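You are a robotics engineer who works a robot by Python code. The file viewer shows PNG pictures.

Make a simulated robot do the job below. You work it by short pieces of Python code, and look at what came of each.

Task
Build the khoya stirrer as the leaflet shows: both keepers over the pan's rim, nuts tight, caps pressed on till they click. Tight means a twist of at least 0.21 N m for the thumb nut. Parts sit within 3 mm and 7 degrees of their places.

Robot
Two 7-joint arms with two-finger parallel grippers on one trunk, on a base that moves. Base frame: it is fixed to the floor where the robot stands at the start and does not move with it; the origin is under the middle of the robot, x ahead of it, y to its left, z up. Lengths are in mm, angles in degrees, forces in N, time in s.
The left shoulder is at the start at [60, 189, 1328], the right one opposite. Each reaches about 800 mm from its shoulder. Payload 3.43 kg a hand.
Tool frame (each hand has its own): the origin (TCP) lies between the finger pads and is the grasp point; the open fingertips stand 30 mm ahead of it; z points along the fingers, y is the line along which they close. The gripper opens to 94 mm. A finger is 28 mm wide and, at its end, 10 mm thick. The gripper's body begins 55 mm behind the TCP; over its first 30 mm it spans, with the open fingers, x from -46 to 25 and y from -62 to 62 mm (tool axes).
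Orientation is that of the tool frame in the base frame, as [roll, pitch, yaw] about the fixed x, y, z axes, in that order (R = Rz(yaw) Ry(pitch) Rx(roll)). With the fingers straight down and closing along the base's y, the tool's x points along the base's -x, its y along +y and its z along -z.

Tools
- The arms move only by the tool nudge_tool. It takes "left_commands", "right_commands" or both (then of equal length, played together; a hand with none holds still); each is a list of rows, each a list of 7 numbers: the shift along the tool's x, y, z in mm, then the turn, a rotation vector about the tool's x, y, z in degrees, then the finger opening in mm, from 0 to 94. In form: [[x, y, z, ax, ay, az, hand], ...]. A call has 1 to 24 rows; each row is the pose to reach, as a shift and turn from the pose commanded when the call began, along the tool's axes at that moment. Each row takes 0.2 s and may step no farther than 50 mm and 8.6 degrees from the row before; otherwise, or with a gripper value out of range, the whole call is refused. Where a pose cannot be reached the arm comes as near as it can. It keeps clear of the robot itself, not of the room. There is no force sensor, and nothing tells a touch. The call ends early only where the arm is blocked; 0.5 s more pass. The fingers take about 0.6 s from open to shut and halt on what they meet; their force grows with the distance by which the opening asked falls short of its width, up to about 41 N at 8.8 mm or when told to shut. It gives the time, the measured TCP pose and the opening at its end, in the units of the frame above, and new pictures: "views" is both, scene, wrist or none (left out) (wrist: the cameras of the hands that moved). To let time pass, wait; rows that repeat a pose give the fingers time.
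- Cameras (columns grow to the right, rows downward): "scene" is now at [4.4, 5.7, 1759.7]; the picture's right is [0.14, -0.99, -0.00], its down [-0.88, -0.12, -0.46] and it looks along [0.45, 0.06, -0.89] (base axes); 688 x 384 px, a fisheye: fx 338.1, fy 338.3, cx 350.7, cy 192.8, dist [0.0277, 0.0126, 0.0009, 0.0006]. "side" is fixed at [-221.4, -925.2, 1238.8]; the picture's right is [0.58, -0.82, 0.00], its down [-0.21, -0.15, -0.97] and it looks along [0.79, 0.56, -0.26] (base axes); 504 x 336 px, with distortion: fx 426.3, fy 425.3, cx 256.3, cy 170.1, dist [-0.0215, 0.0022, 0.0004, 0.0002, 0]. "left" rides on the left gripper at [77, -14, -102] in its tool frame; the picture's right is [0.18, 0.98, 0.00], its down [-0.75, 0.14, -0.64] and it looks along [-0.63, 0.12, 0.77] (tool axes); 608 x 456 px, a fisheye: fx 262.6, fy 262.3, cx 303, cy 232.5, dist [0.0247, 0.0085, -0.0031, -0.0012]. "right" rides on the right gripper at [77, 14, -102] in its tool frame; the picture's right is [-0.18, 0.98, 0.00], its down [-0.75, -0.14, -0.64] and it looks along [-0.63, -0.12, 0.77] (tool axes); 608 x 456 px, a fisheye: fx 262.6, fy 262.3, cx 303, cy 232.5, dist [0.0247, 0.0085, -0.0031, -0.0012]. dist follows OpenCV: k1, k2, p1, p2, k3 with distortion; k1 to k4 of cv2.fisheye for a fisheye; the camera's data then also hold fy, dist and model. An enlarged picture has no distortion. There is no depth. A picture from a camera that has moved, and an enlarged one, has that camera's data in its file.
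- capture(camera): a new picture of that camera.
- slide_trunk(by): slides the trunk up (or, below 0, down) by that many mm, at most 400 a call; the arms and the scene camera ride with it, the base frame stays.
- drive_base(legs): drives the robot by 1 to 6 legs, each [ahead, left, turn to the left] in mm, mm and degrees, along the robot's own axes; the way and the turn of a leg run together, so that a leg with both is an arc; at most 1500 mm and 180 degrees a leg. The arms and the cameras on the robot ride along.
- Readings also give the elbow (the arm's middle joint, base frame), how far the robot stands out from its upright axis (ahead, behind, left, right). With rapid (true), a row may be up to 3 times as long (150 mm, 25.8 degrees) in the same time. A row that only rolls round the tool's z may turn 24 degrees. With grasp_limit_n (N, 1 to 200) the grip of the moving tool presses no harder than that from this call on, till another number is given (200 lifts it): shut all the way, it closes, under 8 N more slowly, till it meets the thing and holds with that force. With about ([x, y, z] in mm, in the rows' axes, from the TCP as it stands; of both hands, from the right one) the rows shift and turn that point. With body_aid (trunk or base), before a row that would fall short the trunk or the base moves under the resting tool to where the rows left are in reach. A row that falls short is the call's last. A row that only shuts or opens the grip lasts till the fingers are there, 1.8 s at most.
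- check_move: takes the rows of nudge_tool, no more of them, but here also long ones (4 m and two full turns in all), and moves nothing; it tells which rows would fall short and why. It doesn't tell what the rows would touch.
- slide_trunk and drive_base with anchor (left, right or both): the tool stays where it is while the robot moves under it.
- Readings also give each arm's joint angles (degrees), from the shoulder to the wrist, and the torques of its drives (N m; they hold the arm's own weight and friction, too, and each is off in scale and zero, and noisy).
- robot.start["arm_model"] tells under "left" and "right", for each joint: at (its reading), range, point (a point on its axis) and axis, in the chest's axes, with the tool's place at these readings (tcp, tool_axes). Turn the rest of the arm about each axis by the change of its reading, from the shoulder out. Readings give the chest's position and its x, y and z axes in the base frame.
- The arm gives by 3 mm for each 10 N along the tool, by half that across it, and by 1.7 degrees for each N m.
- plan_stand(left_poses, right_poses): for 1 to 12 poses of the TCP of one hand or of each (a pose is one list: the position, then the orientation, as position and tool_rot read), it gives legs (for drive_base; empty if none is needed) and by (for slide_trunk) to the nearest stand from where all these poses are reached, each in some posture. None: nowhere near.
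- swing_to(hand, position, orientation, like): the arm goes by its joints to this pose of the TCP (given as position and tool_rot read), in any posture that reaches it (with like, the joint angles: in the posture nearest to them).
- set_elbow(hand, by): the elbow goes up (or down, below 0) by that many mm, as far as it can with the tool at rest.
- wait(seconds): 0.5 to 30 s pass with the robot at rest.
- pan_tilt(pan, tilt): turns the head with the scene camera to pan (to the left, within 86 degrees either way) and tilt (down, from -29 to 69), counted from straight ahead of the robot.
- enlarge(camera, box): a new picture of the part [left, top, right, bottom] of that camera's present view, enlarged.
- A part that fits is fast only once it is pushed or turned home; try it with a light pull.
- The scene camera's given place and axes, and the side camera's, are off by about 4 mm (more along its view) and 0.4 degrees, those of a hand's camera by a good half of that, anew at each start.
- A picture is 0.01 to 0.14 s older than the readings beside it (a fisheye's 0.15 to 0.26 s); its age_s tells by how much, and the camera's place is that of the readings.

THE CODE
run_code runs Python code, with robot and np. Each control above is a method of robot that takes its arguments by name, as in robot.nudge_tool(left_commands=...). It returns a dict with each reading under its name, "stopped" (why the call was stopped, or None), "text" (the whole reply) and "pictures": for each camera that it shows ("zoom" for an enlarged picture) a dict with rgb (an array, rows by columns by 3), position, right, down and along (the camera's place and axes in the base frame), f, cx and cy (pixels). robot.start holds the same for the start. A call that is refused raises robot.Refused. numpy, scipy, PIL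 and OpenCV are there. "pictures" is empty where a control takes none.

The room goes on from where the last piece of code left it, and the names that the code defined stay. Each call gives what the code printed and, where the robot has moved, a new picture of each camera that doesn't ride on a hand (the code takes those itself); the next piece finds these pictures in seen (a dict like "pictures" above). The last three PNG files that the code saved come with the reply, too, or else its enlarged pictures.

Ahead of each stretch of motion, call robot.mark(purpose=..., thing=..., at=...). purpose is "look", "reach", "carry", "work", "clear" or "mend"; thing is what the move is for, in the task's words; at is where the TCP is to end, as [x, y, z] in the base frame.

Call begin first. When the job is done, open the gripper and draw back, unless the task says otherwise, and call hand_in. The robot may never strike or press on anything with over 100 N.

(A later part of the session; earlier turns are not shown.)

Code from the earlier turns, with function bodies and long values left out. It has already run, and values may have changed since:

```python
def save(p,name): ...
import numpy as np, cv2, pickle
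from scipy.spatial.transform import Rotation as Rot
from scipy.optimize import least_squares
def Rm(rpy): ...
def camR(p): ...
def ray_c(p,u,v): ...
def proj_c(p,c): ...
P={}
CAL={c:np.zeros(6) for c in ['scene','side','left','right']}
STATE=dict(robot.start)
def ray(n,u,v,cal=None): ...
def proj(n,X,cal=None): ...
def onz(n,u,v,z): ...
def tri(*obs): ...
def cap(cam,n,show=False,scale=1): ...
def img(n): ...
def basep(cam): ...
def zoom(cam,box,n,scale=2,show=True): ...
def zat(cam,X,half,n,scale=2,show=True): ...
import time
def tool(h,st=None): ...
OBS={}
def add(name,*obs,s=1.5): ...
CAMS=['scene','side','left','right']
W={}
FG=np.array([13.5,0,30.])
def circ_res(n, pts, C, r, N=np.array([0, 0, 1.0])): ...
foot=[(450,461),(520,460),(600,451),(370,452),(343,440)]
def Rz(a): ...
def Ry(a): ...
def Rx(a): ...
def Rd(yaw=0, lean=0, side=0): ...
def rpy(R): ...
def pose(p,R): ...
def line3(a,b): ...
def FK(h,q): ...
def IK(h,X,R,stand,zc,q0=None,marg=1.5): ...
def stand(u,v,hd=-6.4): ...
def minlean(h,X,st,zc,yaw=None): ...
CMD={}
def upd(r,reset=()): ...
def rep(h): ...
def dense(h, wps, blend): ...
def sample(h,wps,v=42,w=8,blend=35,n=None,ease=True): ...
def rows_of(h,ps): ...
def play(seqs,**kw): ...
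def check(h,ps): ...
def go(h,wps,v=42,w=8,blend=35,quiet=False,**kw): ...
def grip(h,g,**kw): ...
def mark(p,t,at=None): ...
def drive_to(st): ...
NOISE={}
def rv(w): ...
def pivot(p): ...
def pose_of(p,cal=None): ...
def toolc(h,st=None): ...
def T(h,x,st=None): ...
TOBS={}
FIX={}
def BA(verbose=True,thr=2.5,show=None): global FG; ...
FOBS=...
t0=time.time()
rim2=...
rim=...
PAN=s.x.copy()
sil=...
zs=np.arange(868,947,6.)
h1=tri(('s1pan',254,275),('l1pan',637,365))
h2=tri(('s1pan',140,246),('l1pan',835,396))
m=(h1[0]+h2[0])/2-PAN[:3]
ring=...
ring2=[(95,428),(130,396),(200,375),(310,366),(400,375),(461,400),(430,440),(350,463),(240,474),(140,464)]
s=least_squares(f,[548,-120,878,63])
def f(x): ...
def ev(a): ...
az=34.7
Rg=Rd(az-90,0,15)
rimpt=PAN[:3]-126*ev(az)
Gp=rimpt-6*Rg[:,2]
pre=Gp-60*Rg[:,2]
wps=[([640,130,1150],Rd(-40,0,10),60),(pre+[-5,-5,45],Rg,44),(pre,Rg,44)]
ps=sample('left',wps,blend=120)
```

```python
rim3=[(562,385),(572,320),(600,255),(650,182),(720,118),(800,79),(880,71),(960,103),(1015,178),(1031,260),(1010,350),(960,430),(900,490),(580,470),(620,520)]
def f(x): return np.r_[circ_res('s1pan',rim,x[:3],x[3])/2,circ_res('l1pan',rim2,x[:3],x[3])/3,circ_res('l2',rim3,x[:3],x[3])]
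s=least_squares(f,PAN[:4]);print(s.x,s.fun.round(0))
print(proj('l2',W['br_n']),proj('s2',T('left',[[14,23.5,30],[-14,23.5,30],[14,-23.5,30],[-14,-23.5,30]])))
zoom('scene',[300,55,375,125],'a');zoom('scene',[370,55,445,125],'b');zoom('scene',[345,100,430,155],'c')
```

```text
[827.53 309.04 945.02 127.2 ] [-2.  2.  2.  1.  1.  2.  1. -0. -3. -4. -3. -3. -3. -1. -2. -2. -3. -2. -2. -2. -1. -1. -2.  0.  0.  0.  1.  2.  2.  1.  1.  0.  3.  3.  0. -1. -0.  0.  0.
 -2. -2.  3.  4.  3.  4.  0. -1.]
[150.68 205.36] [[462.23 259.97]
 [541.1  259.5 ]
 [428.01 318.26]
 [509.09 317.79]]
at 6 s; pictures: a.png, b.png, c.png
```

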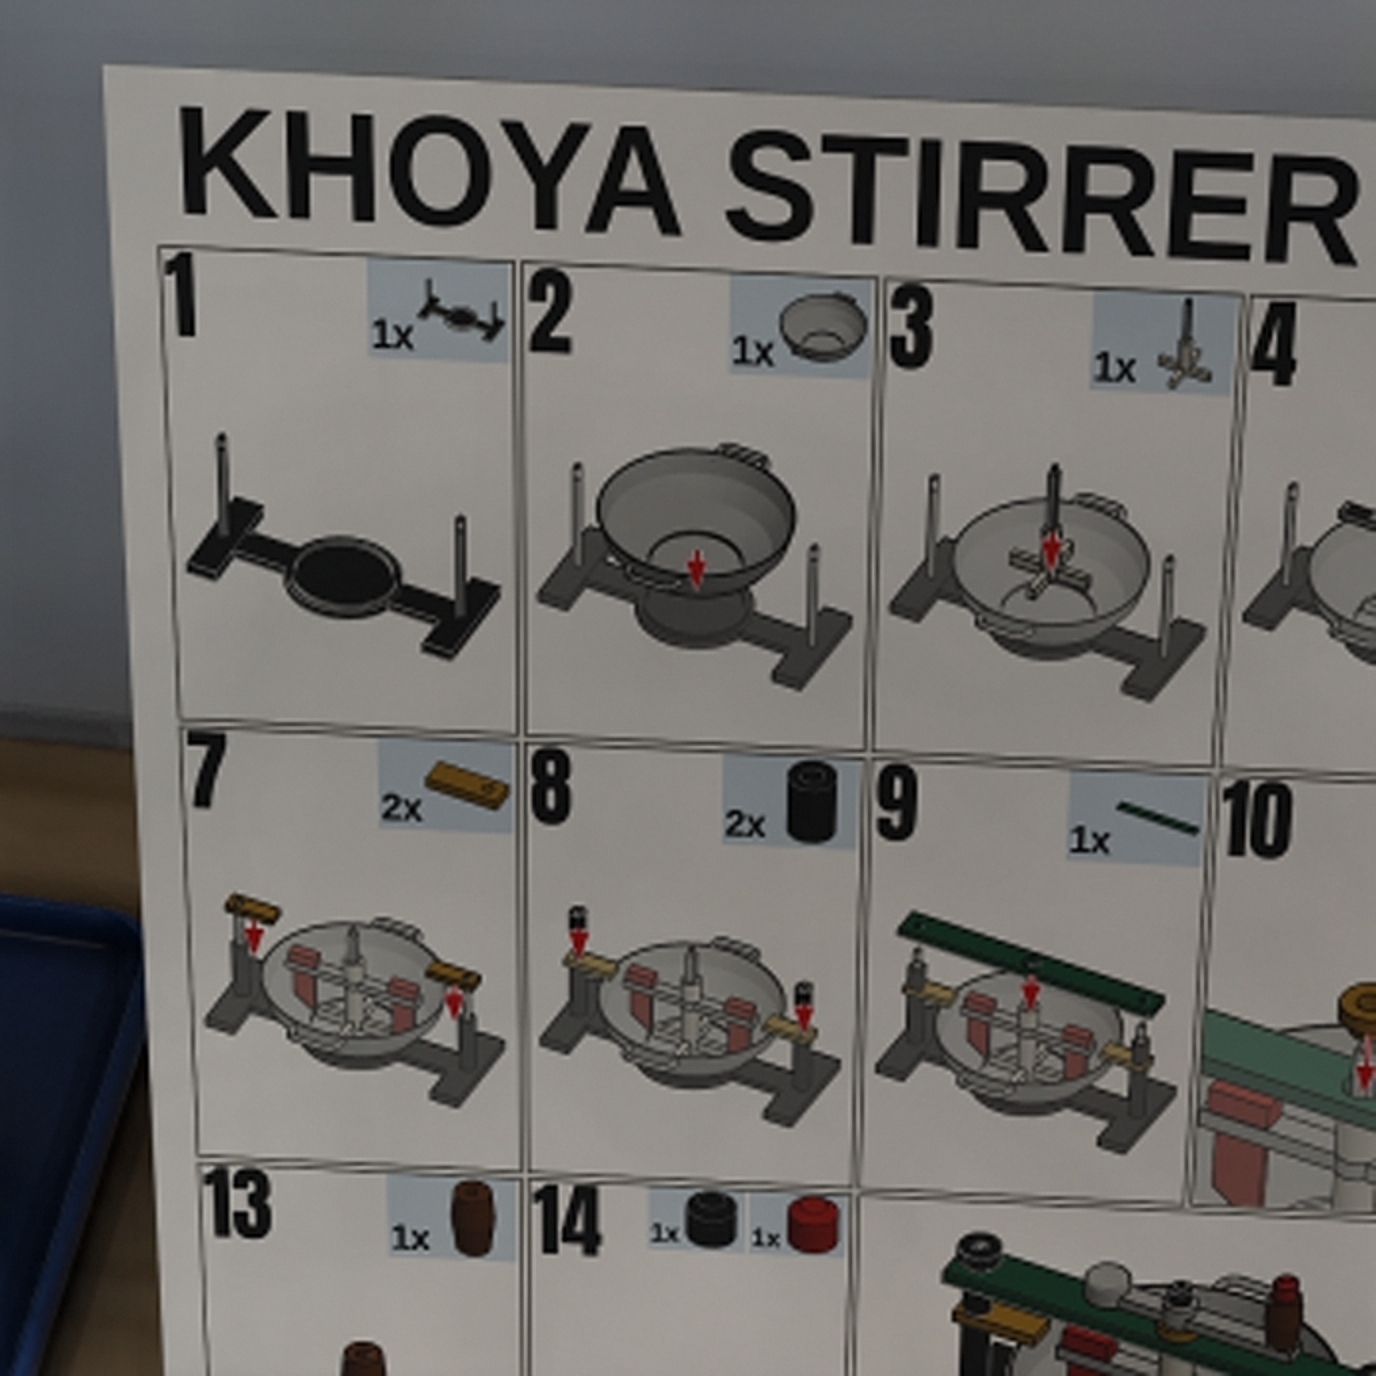

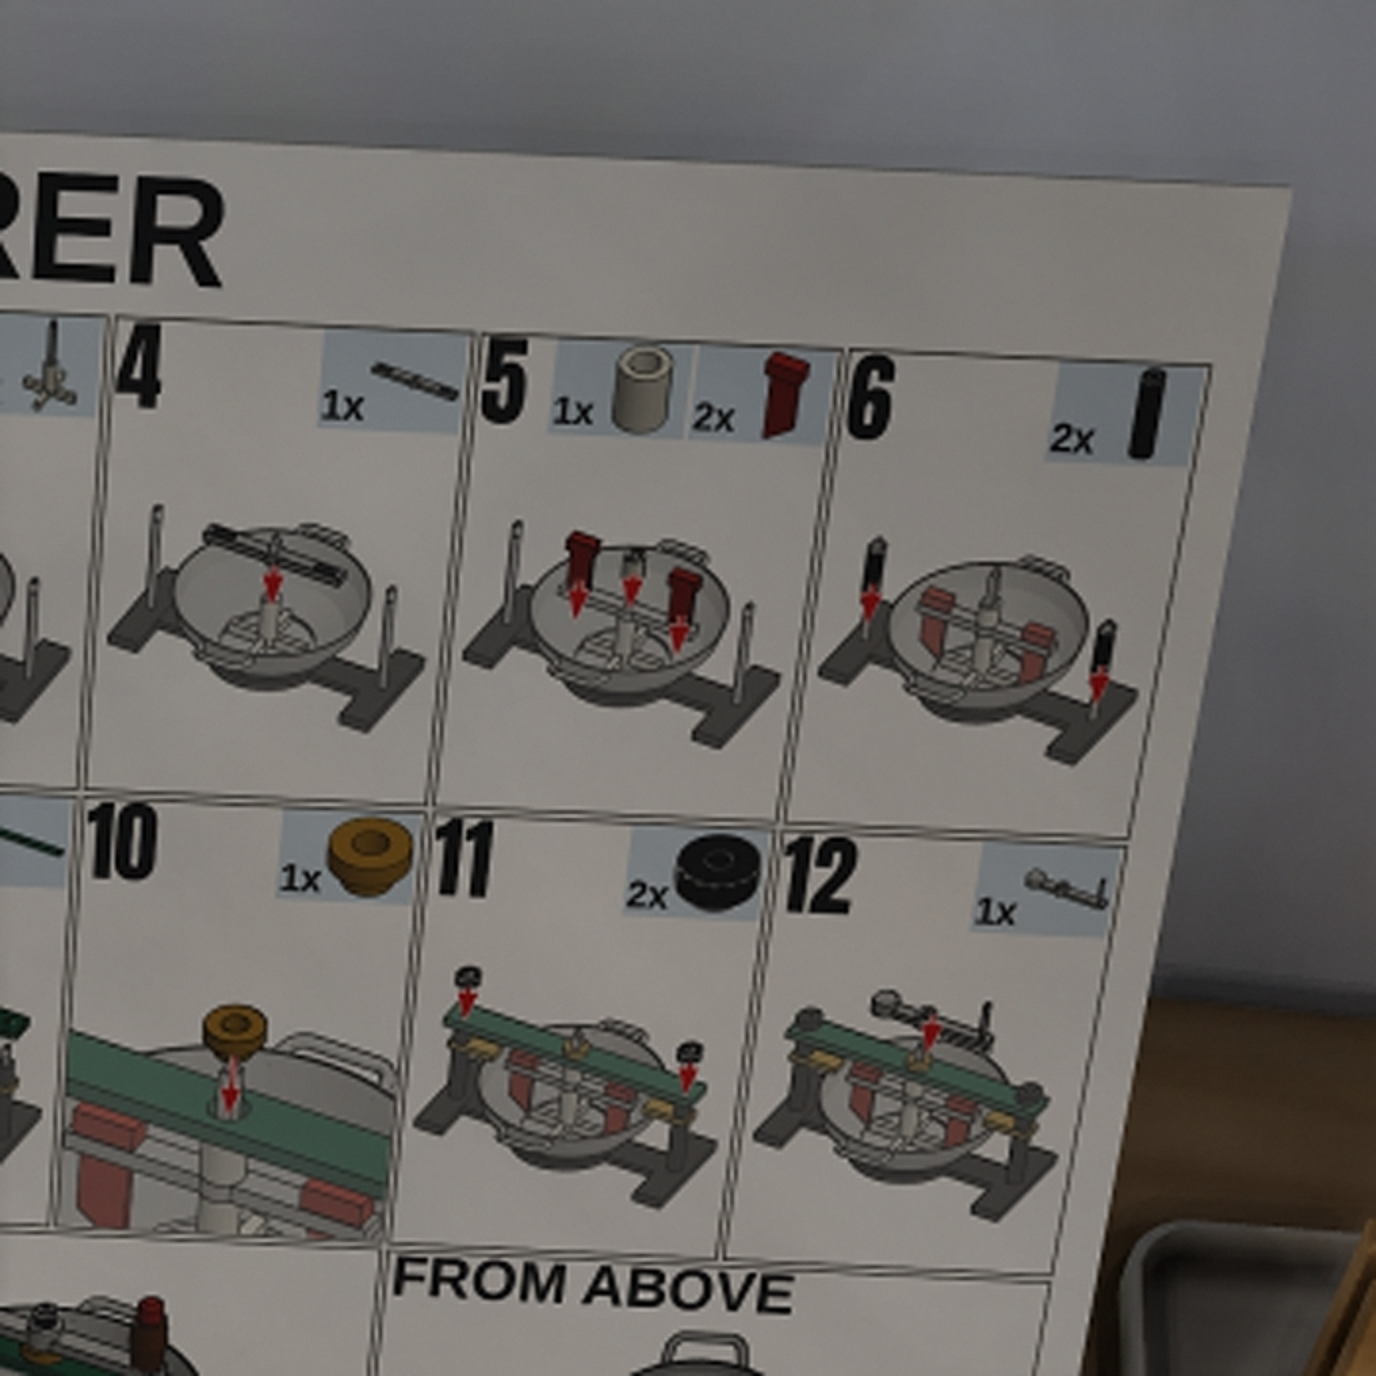

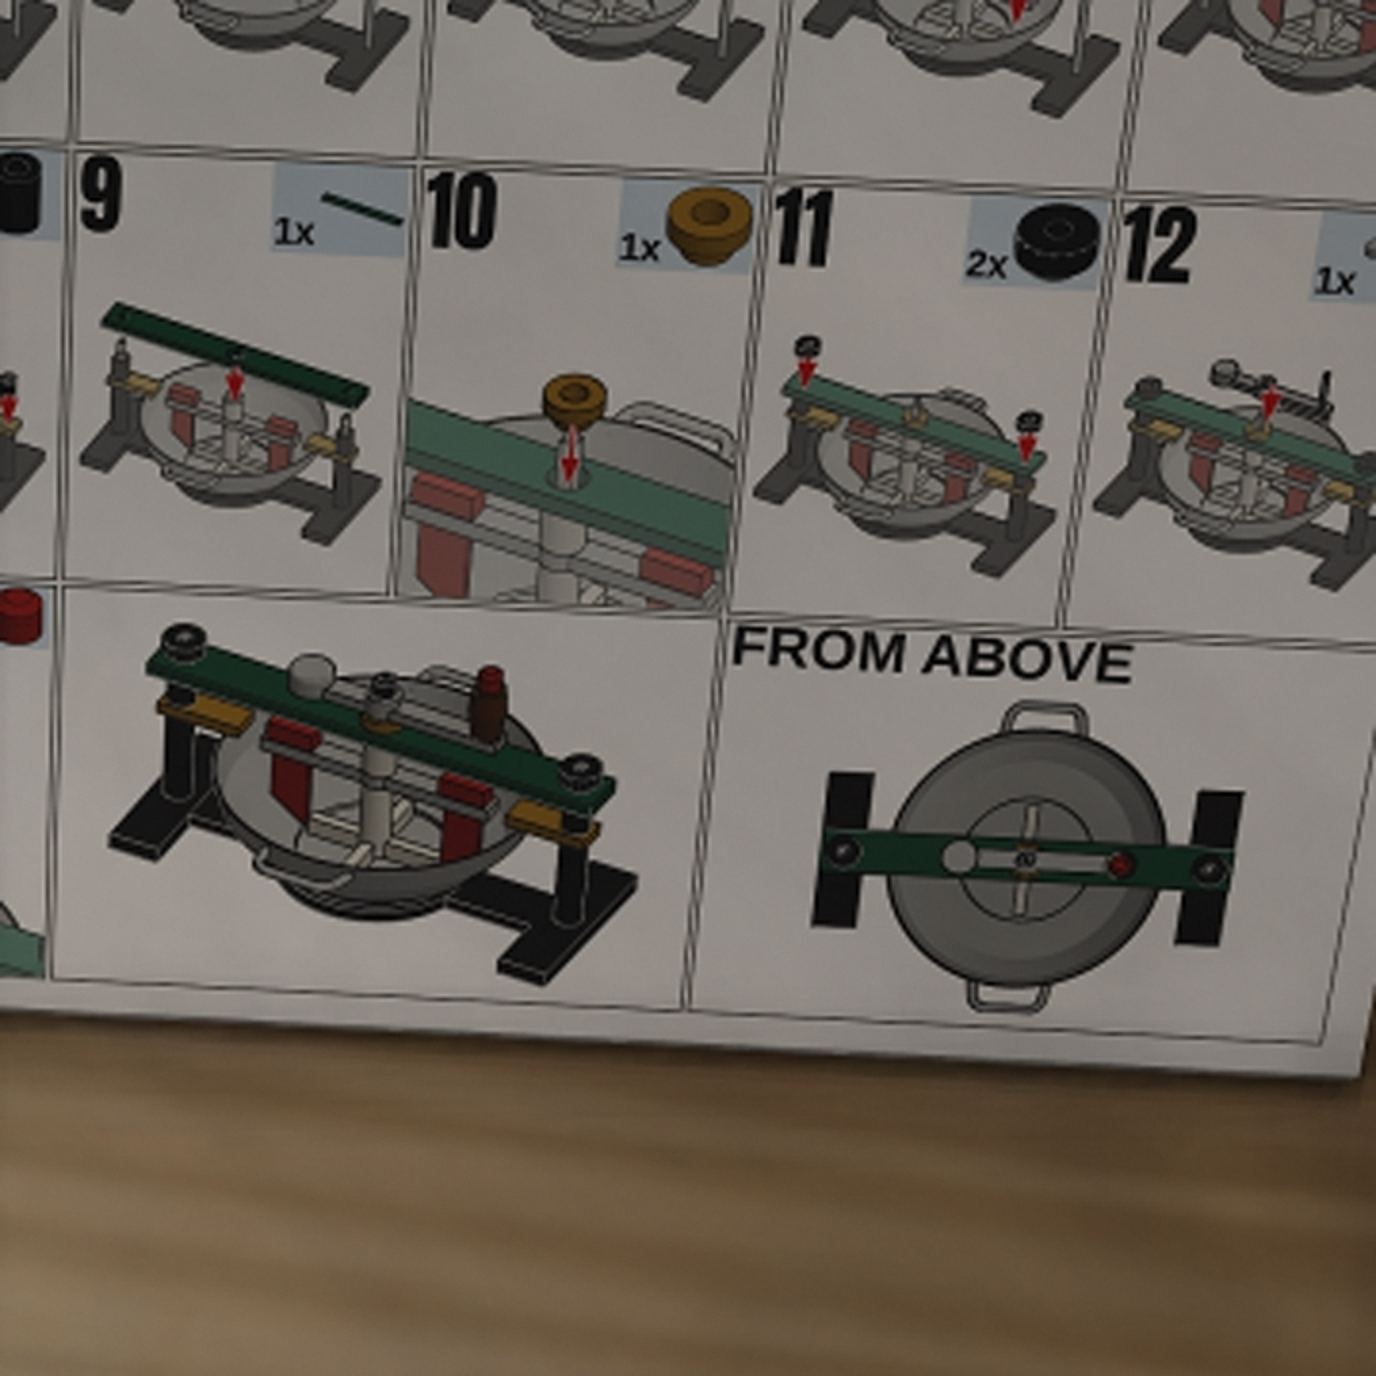

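```python
zat('side',T('left',[0,0,10]),42,'s2f');zoom('left',[40,70,120,150],'l2a');zoom('left',[180,150,370,300],'l2b')
print(proj('s2f',T('left',[[14,23.5,30],[-14,23.5,30],[14,-23.5,30],[-14,-23.5,30]])),proj('l2b',T('left',[[14,23.5,30],[-14,23.5,30],[14,-23.5,30],[-14,-23.5,30]])),proj('l2b',W['br_c']),proj('l2a',W['br_n']))
```

```text
[[489.29 357.78]
 [583.61 357.21]
 [448.36 427.49]
 [545.33 426.92]] [[1020.18  320.45]
 [ 949.02  551.94]
 [ 530.86  235.25]
 [ 511.13  484.04]] [277.61 528.46] [601.27 978.99]
at 6 s; pictures: s2f.png, l2a.png, l2b.png
```

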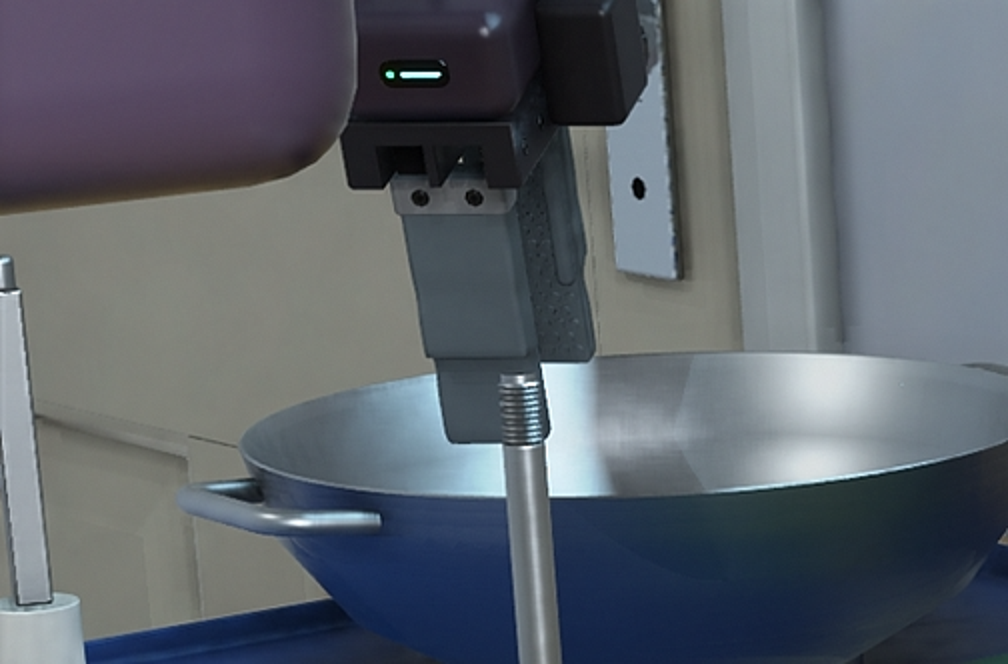

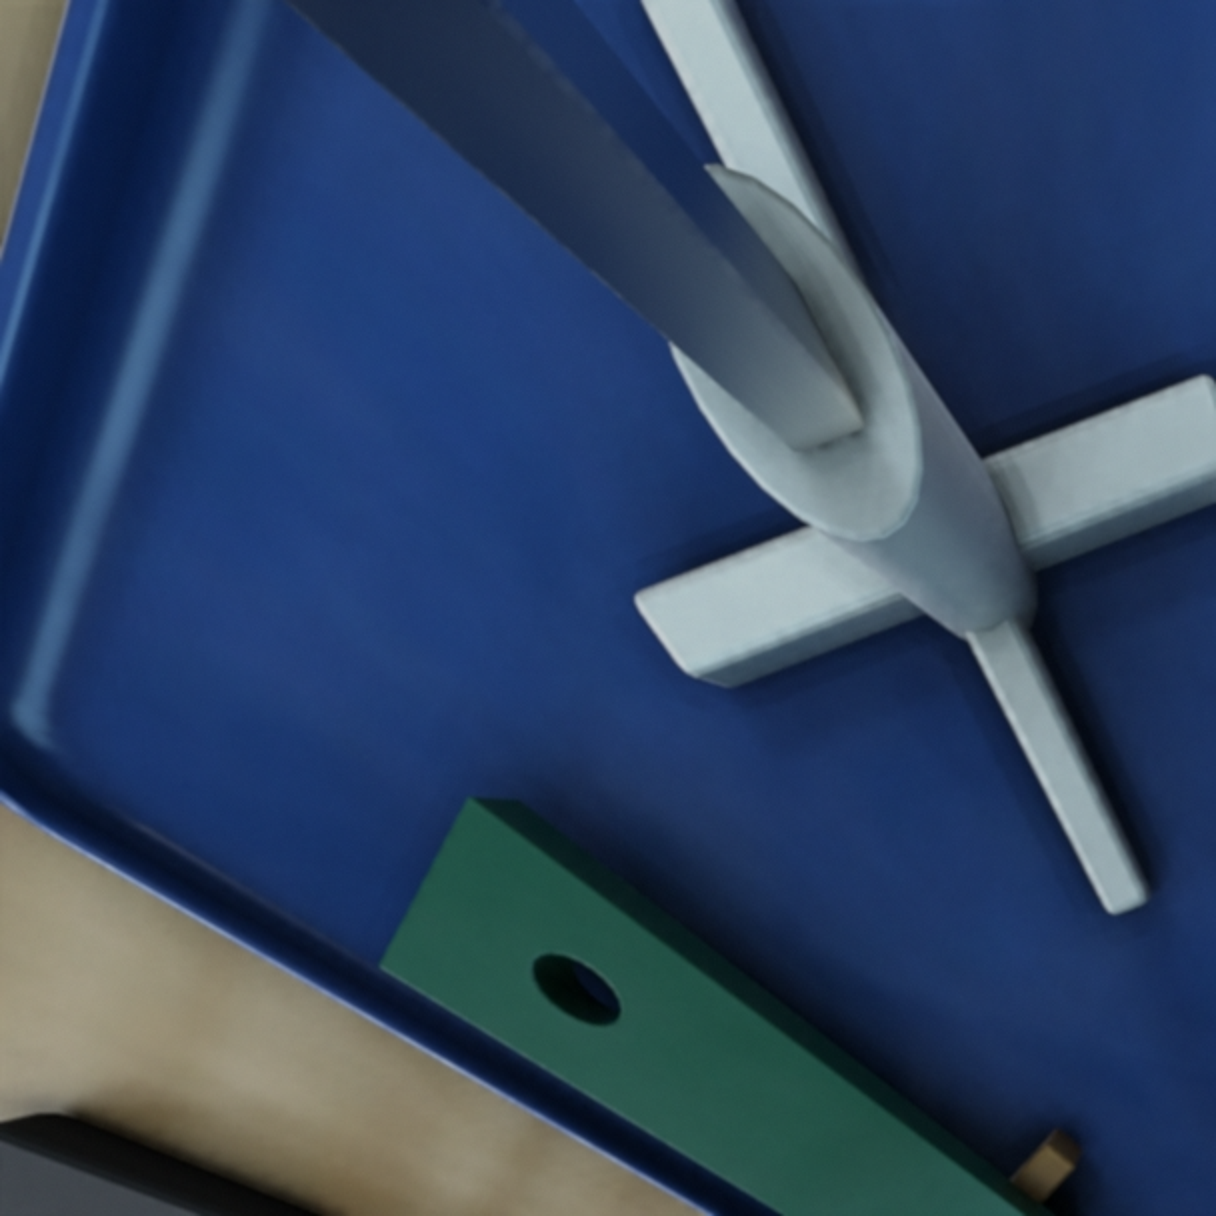

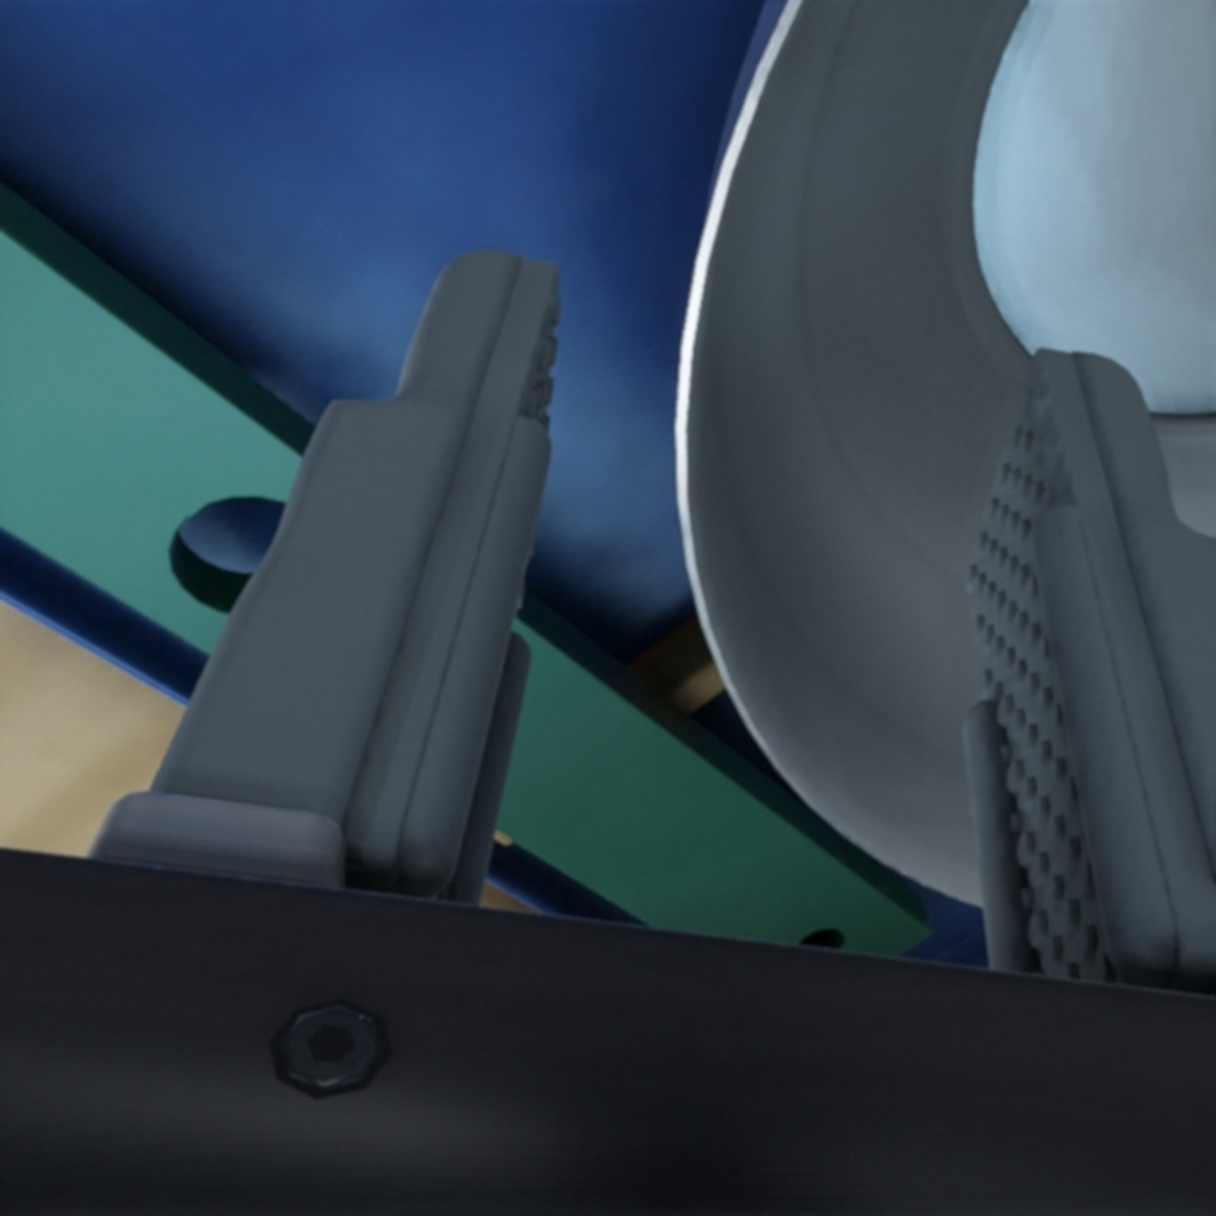

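```python
for n in ('l0b','l1','l1R','l2','l2a','l2b','r0f','r1'):
    p=P[n];o,R=tool(p['cam'],p['state']);print(n,p['state']['time'],R.T@(p['position']-o),Rot.from_matrix(R.T@p['R0']).as_rotvec(degrees=True),p['position'],p.get('age_s'))
r=robot.capture(camera='left');print({k:v for k,v in r.items() if k!='pictures'},r['pictures']['left']['position'])
print(seen['scene']['position'],seen['scene']['along'],P['a']['position'],P['h1b']['position'],P['h1b']['along'])
```

```text
l0b 0.0 [  78.37  -15.26 -102.73] [-33.18 -27.52  75.83] [ 265.6  -80.3 1304.5] 0.216
l1 2.0 [  79.41  -13.78 -101.39] [-33.37 -27.46  75.98] [ 384.6 -240.9 1304.4] 0.232
l1R 2.0 [  79.41  -13.78 -101.39] [-33.37 -27.46  75.98] [ 384.6 -240.9 1304.4] 0.232
l2 6.3 [  76.83  -12.46 -103.55] [-33.21 -27.65  75.93] [ 636.7  278.5 1101.1] 0.214
l2a 6.3 [  76.83  -12.46 -103.55] [-33.21 -27.65  75.93] [ 636.7  278.5 1101.1] 0.214
l2b 6.3 [  76.83  -12.46 -103.55] [-33.21 -27.65  75.93] [ 636.7  278.5 1101.1] 0.214
r0f 0.0 [  74.98   14.21 -102.48] [-28.88 -34.99  96.12] [  97.6 -514.5 1234.3] 0.248
r1 2.0 [  76.35   13.82 -102.96] [-28.98 -35.04  96.05] [ 166.6 -654.1 1234.3] 0.231
{'stopped': None, 'text': 'taken', 'taken': ''} [ 636.7  278.5 1101.1]
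[ 134.9 -121.9 1759.7] [ 0.45  0.01 -0.89] [ 134.9 -121.9 1759.7] [ 134.8 -126.9 1759.7] [ 0.46  0.01 -0.89]
at 6 s; pictures: none, as the robot has not moved
```

```python
HP={}; MS=[]
def raw(h,st): return np.array(st[h+'_position'],float),Rm(st[h+'_tool_rot'])
def reg(p):
    h=p['cam']; k=(h,p['state']['time'])
    if h in('left','right') and k not in HP:
        HP[k]=(np.array(p['position'],float),p['R0']); o,R=raw(h,p['state']); m=np.diag([1,-1 if h=='left' else 1,1.])
        MS.append((m@R.T@(HP[k][0]-o), m@R.T@p['R0']@np.diag([-1 if h=='left' else 1,1,1.])))
for p in P.values(): reg(p)
MOUNT={}
def setmount():
    n=len(MS); t=(np.sum([m[0] for m in MS],0)+np.array([77,14,-102.])*10)/(n+10)
    R=Rot.from_matrix([m[1] for m in MS]).mean().as_matrix()
    a=R[:,2]; r=np.cross([0,0,1.],-a); r/=np.linalg.norm(r); R2=np.stack([r,np.cross(a,r),a],1)
    MOUNT['right']=(t,R2); MOUNT['left']=(t*[1,-1,1],np.diag([1,-1,1.])@R2@np.diag([-1,1,1.])); print(n,t,Rot.from_matrix(R.T@R2).as_rotvec(degrees=True),R2.T)
setmount()
def tool(h,st=None):
    st=st or STATE; k=(h,st['time'])
    if k not in HP and st['time']==STATE['time']: basep(h)
    if k not in HP: return raw(h,st)
    c,Rc=HP[k]; t,Rm_=MOUNT[h]; R=Rc@Rm_.T; return c-R@t,R
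_cap=cap
def cap(cam,n,show=False,scale=1):
    p=_cap(cam,n,show,scale); reg(p); return p
SIGN={'scene':(.1,.02),'left':(.15,.03),'right':(.15,.03)}
NOISE.clear()
add('br_n',('l2a',576,989));add('br_c',('l2b',243,556,5))
OBS['sp1']=[o for o in OBS['sp1'] if o[0]!='r1'];OBS['studR']=[o for o in OBS['studR'] if o[0]!='l0f1']
FOBS+=[('s2f','left',-1,1,594,361,2),('l2b','left',1,1,1037,348,3),('l2b','left',1,-1,558,264,3)]
BA();rep('left')
def f(x): return np.r_[circ_res('s1pan',rim,x[:3],x[3])/2,circ_res('l1pan',rim2,x[:3],x[3])/3,circ_res('l2',rim3,x[:3],x[3])]
s=least_squares(f,PAN[:4]);print(s.x,s.fun.round(0));PAN=s.x.copy()
```

```text
5 [  77.06   13.97 -102.21] [-0.   -0.    0.07] [[-0.19  0.98  0.  ]
 [-0.75 -0.14 -0.64]
 [-0.63 -0.12  0.77]]
scene [-3.08  3.8  -5.09  0.61  0.1  -0.2 ] +- [0.97 1.15 1.3  0.08 0.07 0.05]
side [-1.2   1.15  2.78 -0.05 -0.34  0.07] +- [0.42 0.78 0.86 0.04 0.03 0.05]
left [ 2.08 -1.78 -3.88 -0.04 -0.02 -0.22] +- [0.2  0.48 0.59 0.07 0.04 0.04]
right [ 0.41  0.04  1.   -0.11  0.02 -0.05] +- [0.34 0.53 0.78 0.09 0.08 0.09]
FG [13.85  1.27 29.88] rms 0.7362119809888334
studL [ 557.24   42.87 1026.13] +- [0.4  0.36 0.74]
studR [ 542.26 -287.77 1027.49] +- [0.44 0.3  0.82]
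br_c [720.54 146.15 892.56] +- [0.59 0.53 0.85]
br_n [557.37 170.74 892.52] +- [0.42 0.39 0.78]
bush [ 453.84 -560.39  885.67] +- [0.62 0.44 0.87]
sp1 [ 416.04 -619.37  896.92] +- [0.69 0.47 0.92]
slv1 [ 539.52 -430.09  948.56] +- [0.6  0.48 1.  ]
slv2 [ 534.8  -494.22  949.12] +- [0.59 0.52 0.96]
white [ 500.88 -400.06  896.09] +- [0.59 0.44 1.  ]
crank [ 569.2  -642.16  883.99] +- [0.73 0.64 0.99]
crankpin [ 572.94 -557.76  931.27] +- [0.66 0.58 0.97]
grip [ 609.57 -505.26  912.41] +- [0.72 0.57 1.04]
nut1 [ 810.27 -595.25  886.36] +- [1.17 0.74 1.29]
nut2 [ 824.61 -727.75  886.24] +- [1.23 0.83 1.29]
sp2 [ 686.68 -640.11  897.19] +- [0.96 0.69 1.16]
k1 [ 513.72 -539.5   875.61] +- [0.66 0.55 0.99]
k2 [ 727.43 -558.43  876.36] +- [1.03 0.68 1.24]
arm [ 691.76 -433.5   877.59] +- [1.14 0.71 1.25]
  noise ('scene', 0.0) [-0.01 -0.05  0.02 -0.03 -0.   -0.02]
  noise ('left', 0.0) [ 0.2  -0.11  0.05 -0.03 -0.04  0.02]
  noise ('right', 0.0) [-0.06 -0.03 -0.   -0.01  0.   -0.  ]
  noise ('left', 2.0) [-0.1   0.07  0.08  0.03  0.03 -0.01]
  noise ('scene', 2.0) [ 0.01  0.05 -0.02  0.03 -0.    0.02]
  noise ('left', 6.3) [-0.02  0.04 -0.08  0.    0.   -0.  ]
  noise ('right', 2.0) [-0.02  0.03 -0.04  0.01 -0.    0.  ]
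  out studL l1L [0.82 0.1 ] 0.26
  out studR l1R [ 0.82 -0.19] 0.21
  out slv1 l0r [-1.03  2.1 ] 0.91
left t=6.3 pos [ 713.46  237.64 1006.13] rot [164.9, 0.1, 124.7] grip 44.3 err [-0.64  2.75  0.11] [-0.04 -0.08 -0.13] stopped None
   q [25.4, 64.7, 7.8, 73.8, -11.9, 19.4, -63.4] tq [-0.19, -12.94, -10.65, -3.79, -0.13, -0.17, 0.08] chest [131.2, -129.1, 1327.7]
[823.2  309.15 946.94 125.84] [-1.  2.  2.  1.  0.  1. -1. -1. -3. -1. -0. -1. -1. -0. -0. -1. -1. -0. -0. -0.  0. -0. -1.  1.  0. -0.  0.  1.  1.  0.  1. -0.  2.  2. -0. -1. -0.  1.  0.
 -2. -3.  2.  3.  2.  3. -0. -2.]
at 6 s; pictures: none, as the robot has not moved
```

```python
EPOCH=[1.0]   # times at which the base moved
def epoch(t): return int(np.sum(np.array(EPOCH)<t))
EPAR={}
def BA(verbose=True,thr=2.5,show=None,esig=(3,3,.3)):
    global FG
    names=[n for n in OBS if len(OBS[n])>=2 or n in FIX]; tn=list(TOBS)
    L=[]
    for i,n in enumerate(names):
        for pic,u,v,s in OBS[n]: L.append((pic,u,v,s,0,i,None,None,n))
    for pic,h,sx,sy,u,v,s in FOBS: L.append((pic,u,v,s,1,0,h,(sx,sy),'f'+h))
    for i,n in enumerate(tn):
        for o in TOBS[n][1]: L.append((o[0],o[1],o[2],o[3] if len(o)>3 else 1.5,2,i,TOBS[n][0],None,n))
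    keys=[];kp=[]
    def key(c,t,pv):
        if c=='side': return -1
        if (c,t) not in keys: keys.append((c,t));kp.append(pv)
        return keys.index((c,t))
    N=len(L); ci=np.zeros(N,int);ki=ci.copy();hi=ci.copy()-1;kind=ci.copy();pi=ci.copy()
    O=np.zeros((N,3));R0=np.zeros((N,3,3));PV=O.copy();Dd=O.copy();HO=O.copy();HR=R0.copy();SX=O.copy();HW=O.copy();SA=np.zeros(N);FL=SA.copy()
    for j,(pic,u,v,s,kd,i,h,sg,n) in enumerate(L):
        p=P[pic];ci[j]=CAMS.index(p['cam']);PV[j]=pivot(p);ki[j]=key(p['cam'],p['state']['time'],pivot(p));kind[j]=kd;pi[j]=i
        O[j]=p['position'];R0[j]=p['R0'];sc=p['scale']
        f=lambda u,v: p['R0'].T@camR(p)@ray_c(p,(u+.5)/sc-.5,(v+.5)/sc-.5)
        Dd[j]=f(u,v);SA[j]=s*.5*(np.linalg.norm(f(u+1,v)-Dd[j])+np.linalg.norm(f(u,v+1)-Dd[j]));FL[j]=.12
        if h:
            HO[j],HR[j]=tool(h,p['state']);hi[j]=key(h,p['state']['time'],HO[j].copy())
            if sg: SX[j]=[sg[0],sg[1],1];HW[j]=[0,sg[1]*p['state'][h+'_grip_width']/2,0];FL[j]=.2
    kp=np.array(kp);ke=np.array([epoch(k[1]) for k in keys]);ne=len(EPOCH)
    E1=np.cross([0,1,0],Dd);E1/=np.linalg.norm(E1,axis=1)[:,None];E2=np.cross(Dd,E1)
    nk=len(keys);a0=27;a=a0+3*ne;b=a+6*nk;c=b+3*len(names)
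    def tinit(n):
        h,ob=TOBS[n];A=np.zeros((3,3));bb=np.zeros(3)
        for o in ob:
            oo,d=ray(*o[:3]);to,tR=toolc(h,P[o[0]]['state']);oo=tR.T@(oo-to);d=tR.T@d;M=np.eye(3)-np.outer(d,d);A+=M;bb+=M@oo
        return np.linalg.lstsq(A,bb,rcond=None)[0]
    x0=np.concatenate([CAL[q] for q in CAMS]+[FG,np.zeros(3*ne+6*nk)]+[FIX[n][0] if n in FIX else tri(*[o[:3] for o in OBS[n]])[0] for n in names]+[tinit(n) for n in tn])
    sig=np.r_[[3,3,5,.35,.35,.35]*2,[2,2,3,.2,.2,.2]*2,[.7]*3,list(esig)*ne,np.concatenate([[SIGN[k[0]][0]]*3+[SIGN[k[0]][1]]*3 for k in keys])]
    mu=np.zeros(b);mu[24:27]=[13.5,0,30]
    mv=lambda R,x: np.einsum('nij,nj->ni',R,x); mtv=lambda R,x: np.einsum('nji,nj->ni',R,x)
    def noise(x):
        ep=np.vstack([x[a0:a].reshape(-1,3),np.zeros(3)])[ke];nz=x[a:b].reshape(-1,6).copy();w=np.radians(ep[:,2])
        nz[:,0]+=ep[:,0]-w*kp[:,1];nz[:,1]+=ep[:,1]+w*kp[:,0];nz[:,5]+=ep[:,2];return nz
    def res(x,full=False):
        cal=x[:24].reshape(4,6);nz=np.vstack([noise(x),np.zeros(6)]);Wp=x[b:c].reshape(-1,3);Tp=np.vstack([x[c:].reshape(-1,3),np.zeros(3)])
        RC=rv(cal[:,3:]);RN=rv(nz[:,3:])
        loc=np.where((kind==1)[:,None],SX*x[24:27]+HW,Tp[np.where(kind==2,pi,-1)])
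        X=np.where((kind==0)[:,None],Wp[np.where(kind==0,pi,0)],HO+nz[hi,:3]+mv(RN[hi],mv(HR,loc)))
        Y=PV+mtv(RN[ki],X-PV-nz[ki,:3]);Y=mtv(RC[ci],mtv(R0,Y-O)-cal[ci,:3]);d=np.linalg.norm(Y,axis=1)
        e=np.stack([(Y*E1).sum(1),(Y*E2).sum(1)],1);ss=np.hypot(SA*d,FL)
        if full: return e,ss
        return np.concatenate([(x[:b]-mu)/sig,(e/ss[:,None]).ravel()]+[(Wp[names.index(n)]-FIX[n][0])/FIX[n][1] for n in FIX if n in names])
    x=x0
    for it in range(8):
        r=res(x);J=np.stack([(res(x+1e-4*np.eye(1,len(x),i)[0])-r)/1e-4 for i in range(len(x))],1)
        w=1/np.sqrt(1+(r/2)**2);w[:b]=1;H=J.T@(J*w[:,None])+1e-8*np.eye(len(x));dx=-np.linalg.solve(H,J.T@(w*r));x=x+dx
        if np.abs(dx).max()<.01: break
    C=np.linalg.inv(H);sd=np.sqrt(np.diag(C))
    for i,q in enumerate(CAMS):
        CAL[q]=x[6*i:6*i+6].copy()
        if verbose: print(q,CAL[q],'+-',sd[6*i:6*i+6])
    FG=x[24:27].copy();nz=noise(x)
    for i,k in enumerate(keys): NOISE[k]=nz[i].copy()
    for i,n in enumerate(names): W[n]=x[b+3*i:b+3*i+3].copy()
    for i,n in enumerate(tn): W[n]=x[c+3*i:c+3*i+3].copy()
    if verbose: print('FG',FG,'chi2',np.sum(res(x)**2).round(1),'dof',len(r)-len(x),'epochs',x[a0:a],sd[a0:a])
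    for i,n in enumerate(names+tn):
        if (show is None and verbose) or (show and n in show): print(n,W[n],'+-',sd[b+3*i:b+3*i+3])
    for k in keys:
        if k[1]==STATE['time']: print('  noise',k,NOISE[k])
    e,ss=res(x,True)
    for j in range(N):
        if np.linalg.norm(e[j])/ss[j]>thr: print('  out',L[j][8],L[j][0],e[j],round(ss[j],2))
def pivot(p): return np.array(p['position'],float) if p['cam'] in('scene','side') else tool(p['cam'],p['state'])[0]
BA(esig=(.01,.01,.001),show=[]);BA()
s=least_squares(f,PAN[:4]);print(s.x,s.fun.round(0));PAN=s.x.copy()
```

```text
scene [-2.95  3.68 -5.29  0.6   0.09 -0.19] +- [0.98 1.17 1.3  0.08 0.07 0.05]
side [-1.19  1.17  2.8  -0.05 -0.34  0.08] +- [0.43 0.79 0.89 0.04 0.03 0.05]
left [ 2.12 -1.77 -3.96 -0.03 -0.02 -0.22] +- [0.21 0.48 0.59 0.07 0.04 0.04]
right [ 0.4   0.07  0.94 -0.1   0.01 -0.05] +- [0.35 0.54 0.81 0.09 0.08 0.09]
FG [13.85  1.27 29.91] chi2 160.3 dof 172 epochs [ 0. -0. -0.] [0.01 0.01 0.  ]
  noise ('left', 6.3) [-0.02  0.04 -0.08  0.    0.   -0.  ]
  out studL l1L [0.75 0.1 ] 0.24
  out studR l1R [ 0.69 -0.17] 0.19
  out slv1 l0r [-1.01  2.1 ] 0.9
scene [-1.72  3.52 -5.23  0.6  -0.   -0.23] +- [1.02 1.2  1.31 0.09 0.08 0.05]
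side [-0.16  1.2   5.24 -0.02 -0.4   0.08] +- [0.54 0.79 1.12 0.04 0.04 0.06]
left [ 1.98 -1.72 -3.99 -0.06  0.03 -0.23] +- [0.21 0.48 0.6  0.07 0.05 0.05]
right [-0.02  0.1   1.26 -0.11  0.2  -0.07] +- [0.35 0.54 0.8  0.1  0.09 0.09]
FG [13.82  1.21 29.72] chi2 137.5 dof 172 epochs [ 0.49 -1.33 -0.  ] [0.39 0.47 0.04]
studL [ 557.13   42.   1026.73] +- [0.41 0.4  0.75]
studR [ 542.38 -287.98 1027.85] +- [0.43 0.29 0.82]
br_c [720.4  145.72 893.27] +- [0.59 0.54 0.86]
br_n [557.56 170.61 892.93] +- [0.42 0.39 0.78]
bush [ 454.2  -560.24  886.07] +- [0.63 0.46 0.88]
sp1 [ 416.51 -619.25  897.27] +- [0.7  0.5  0.93]
slv1 [ 539.64 -429.95  949.09] +- [0.6  0.49 1.01]
slv2 [ 534.95 -493.98  949.62] +- [0.59 0.53 0.97]
white [ 500.99 -399.91  896.76] +- [0.59 0.45 1.01]
crank [ 569.33 -641.51  884.66] +- [0.73 0.67 1.02]
crankpin [ 573.05 -557.35  931.83] +- [0.66 0.6  0.99]
grip [ 609.59 -504.88  913.03] +- [0.72 0.58 1.06]
nut1 [ 810.09 -594.39  886.88] +- [1.17 0.77 1.31]
nut2 [ 824.47 -726.6   886.72] +- [1.24 0.89 1.32]
sp2 [ 686.69 -639.33  897.72] +- [0.97 0.73 1.19]
k1 [ 513.91 -539.12  876.26] +- [0.66 0.57 1.01]
k2 [ 727.34 -557.74  876.93] +- [1.03 0.7  1.26]
arm [ 691.58 -433.16  878.23] +- [1.13 0.72 1.27]
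  noise ('left', 6.3) [-0.03 -0.01 -0.04  0.    0.   -0.  ]
  out studR l1R [ 0.59 -0.17] 0.19
  out fleft s1lf [-1.11 -0.12] 0.43
[822.91 309.04 947.52 125.69] [-1.  2.  2.  1.  0.  1. -0. -1. -3. -1. -0. -1. -1.  0. -0. -1. -1. -0. -0. -0.  1. -0. -1.  1. -0. -0.  0.  1.  2.  1.  1. -0.  2.  2. -0. -1. -0.  1.  0.
 -2. -3.  2.  3.  2.  3. -1. -2.]
at 6 s; pictures: none, as the robot has not moved
```

```python
def rebase(h):
    # take the measured pose as the commanded one (free air only): later rows then correct the standing error
    CMD[h]=toolc(h)
rimpt=PAN[:3]-124.7*ev(az); Gp=rimpt-6*Rg[:,2]
rebase('left')
go('left',[(Gp,Rg,30)],v=25)
print(toolc('left')[0]-Gp)
cap('left','l3',True,2)
```

```text
left t=7.8 pos [716.8  237.2  952.43] rot [165.3, -0.1, 124.6] grip 30.3 err [-2.31  0.03 -0.89] [0.05 0.31 0.02] stopped None
   q [25.1, 74.2, 7.3, 65.5, -12.8, 19.2, -62.3] tq [-0.24, -13.88, -10.72, -3.72, -0.26, -0.34, 0.13] chest [131.3, -129.1, 1327.7]
[-2.31  0.03 -0.89]
at 8 s; pictures: scene, side, l3.png
```

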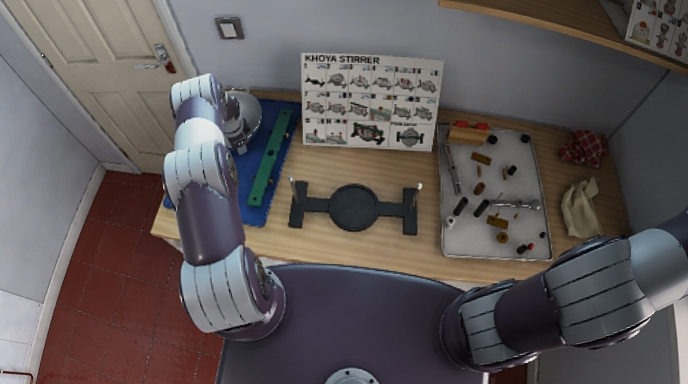

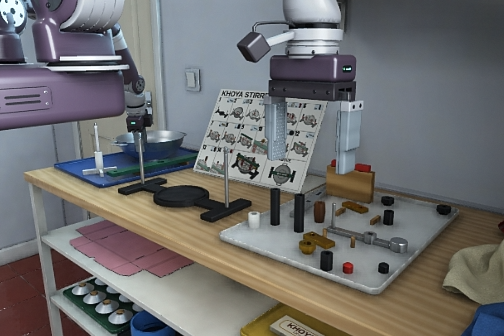

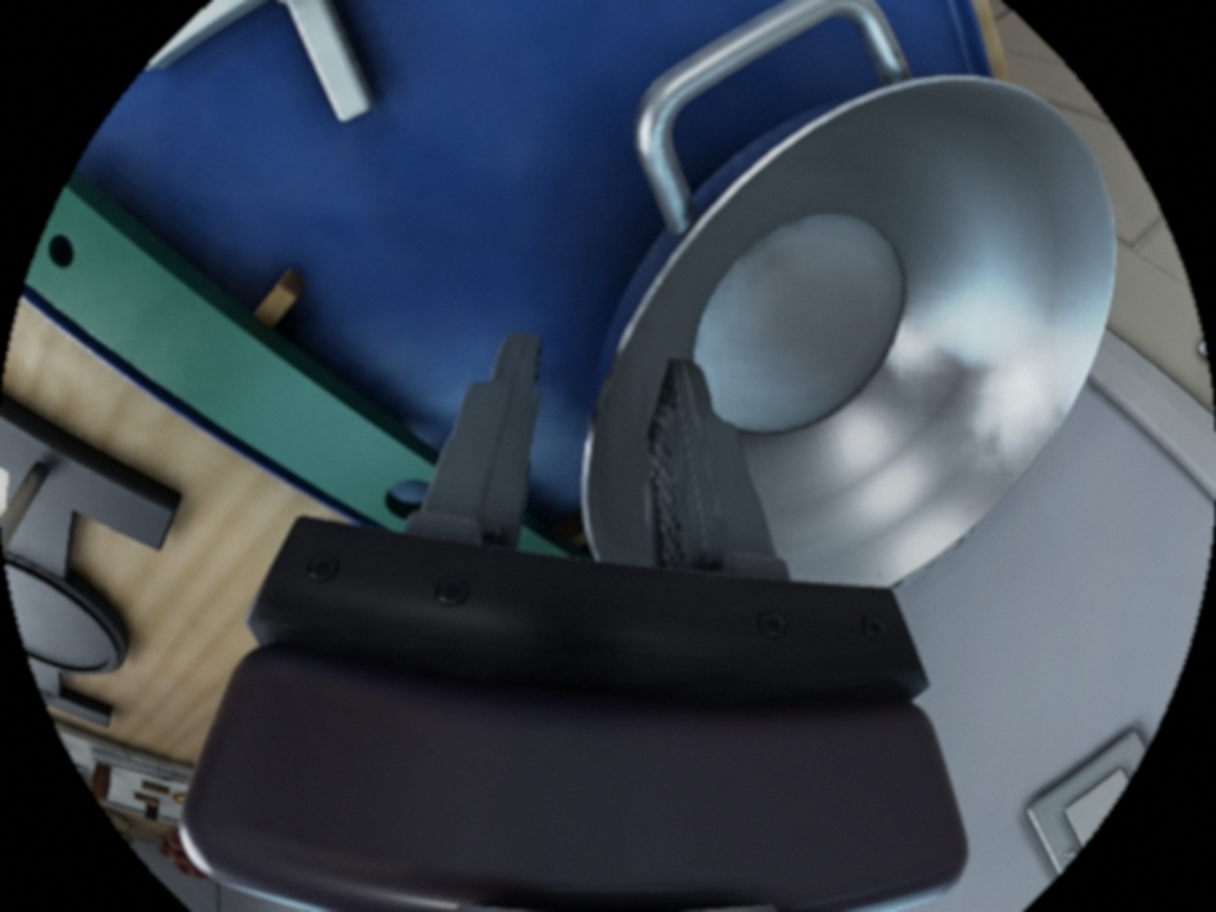

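```python
play({'left':[(CMD['left'][0]+1.5*ev(az),CMD['left'][1],18),(CMD['left'][0]+1.5*ev(az),CMD['left'][1],0)]});grip('left',0)
cap('left','l4',True,2)
zoom('side',[105,120,195,180],'s4pan')
```

```text
left t=8.8 pos [720.23 236.29 952.46] rot [164.1, -0.2, 124.3] grip 5.0 err [-0.12 -1.73 -0.86] [ 0.73 -0.66 -0.52] stopped None
   q [25.0, 73.9, 7.8, 65.8, -14.6, 17.7, -60.9] tq [1.42, -12.57, -9.95, -3.64, 0.15, 0.28, 0.2] chest [131.1, -129.5, 1327.7]
at 9 s; pictures: scene, side, l4.png, s4pan.png
```

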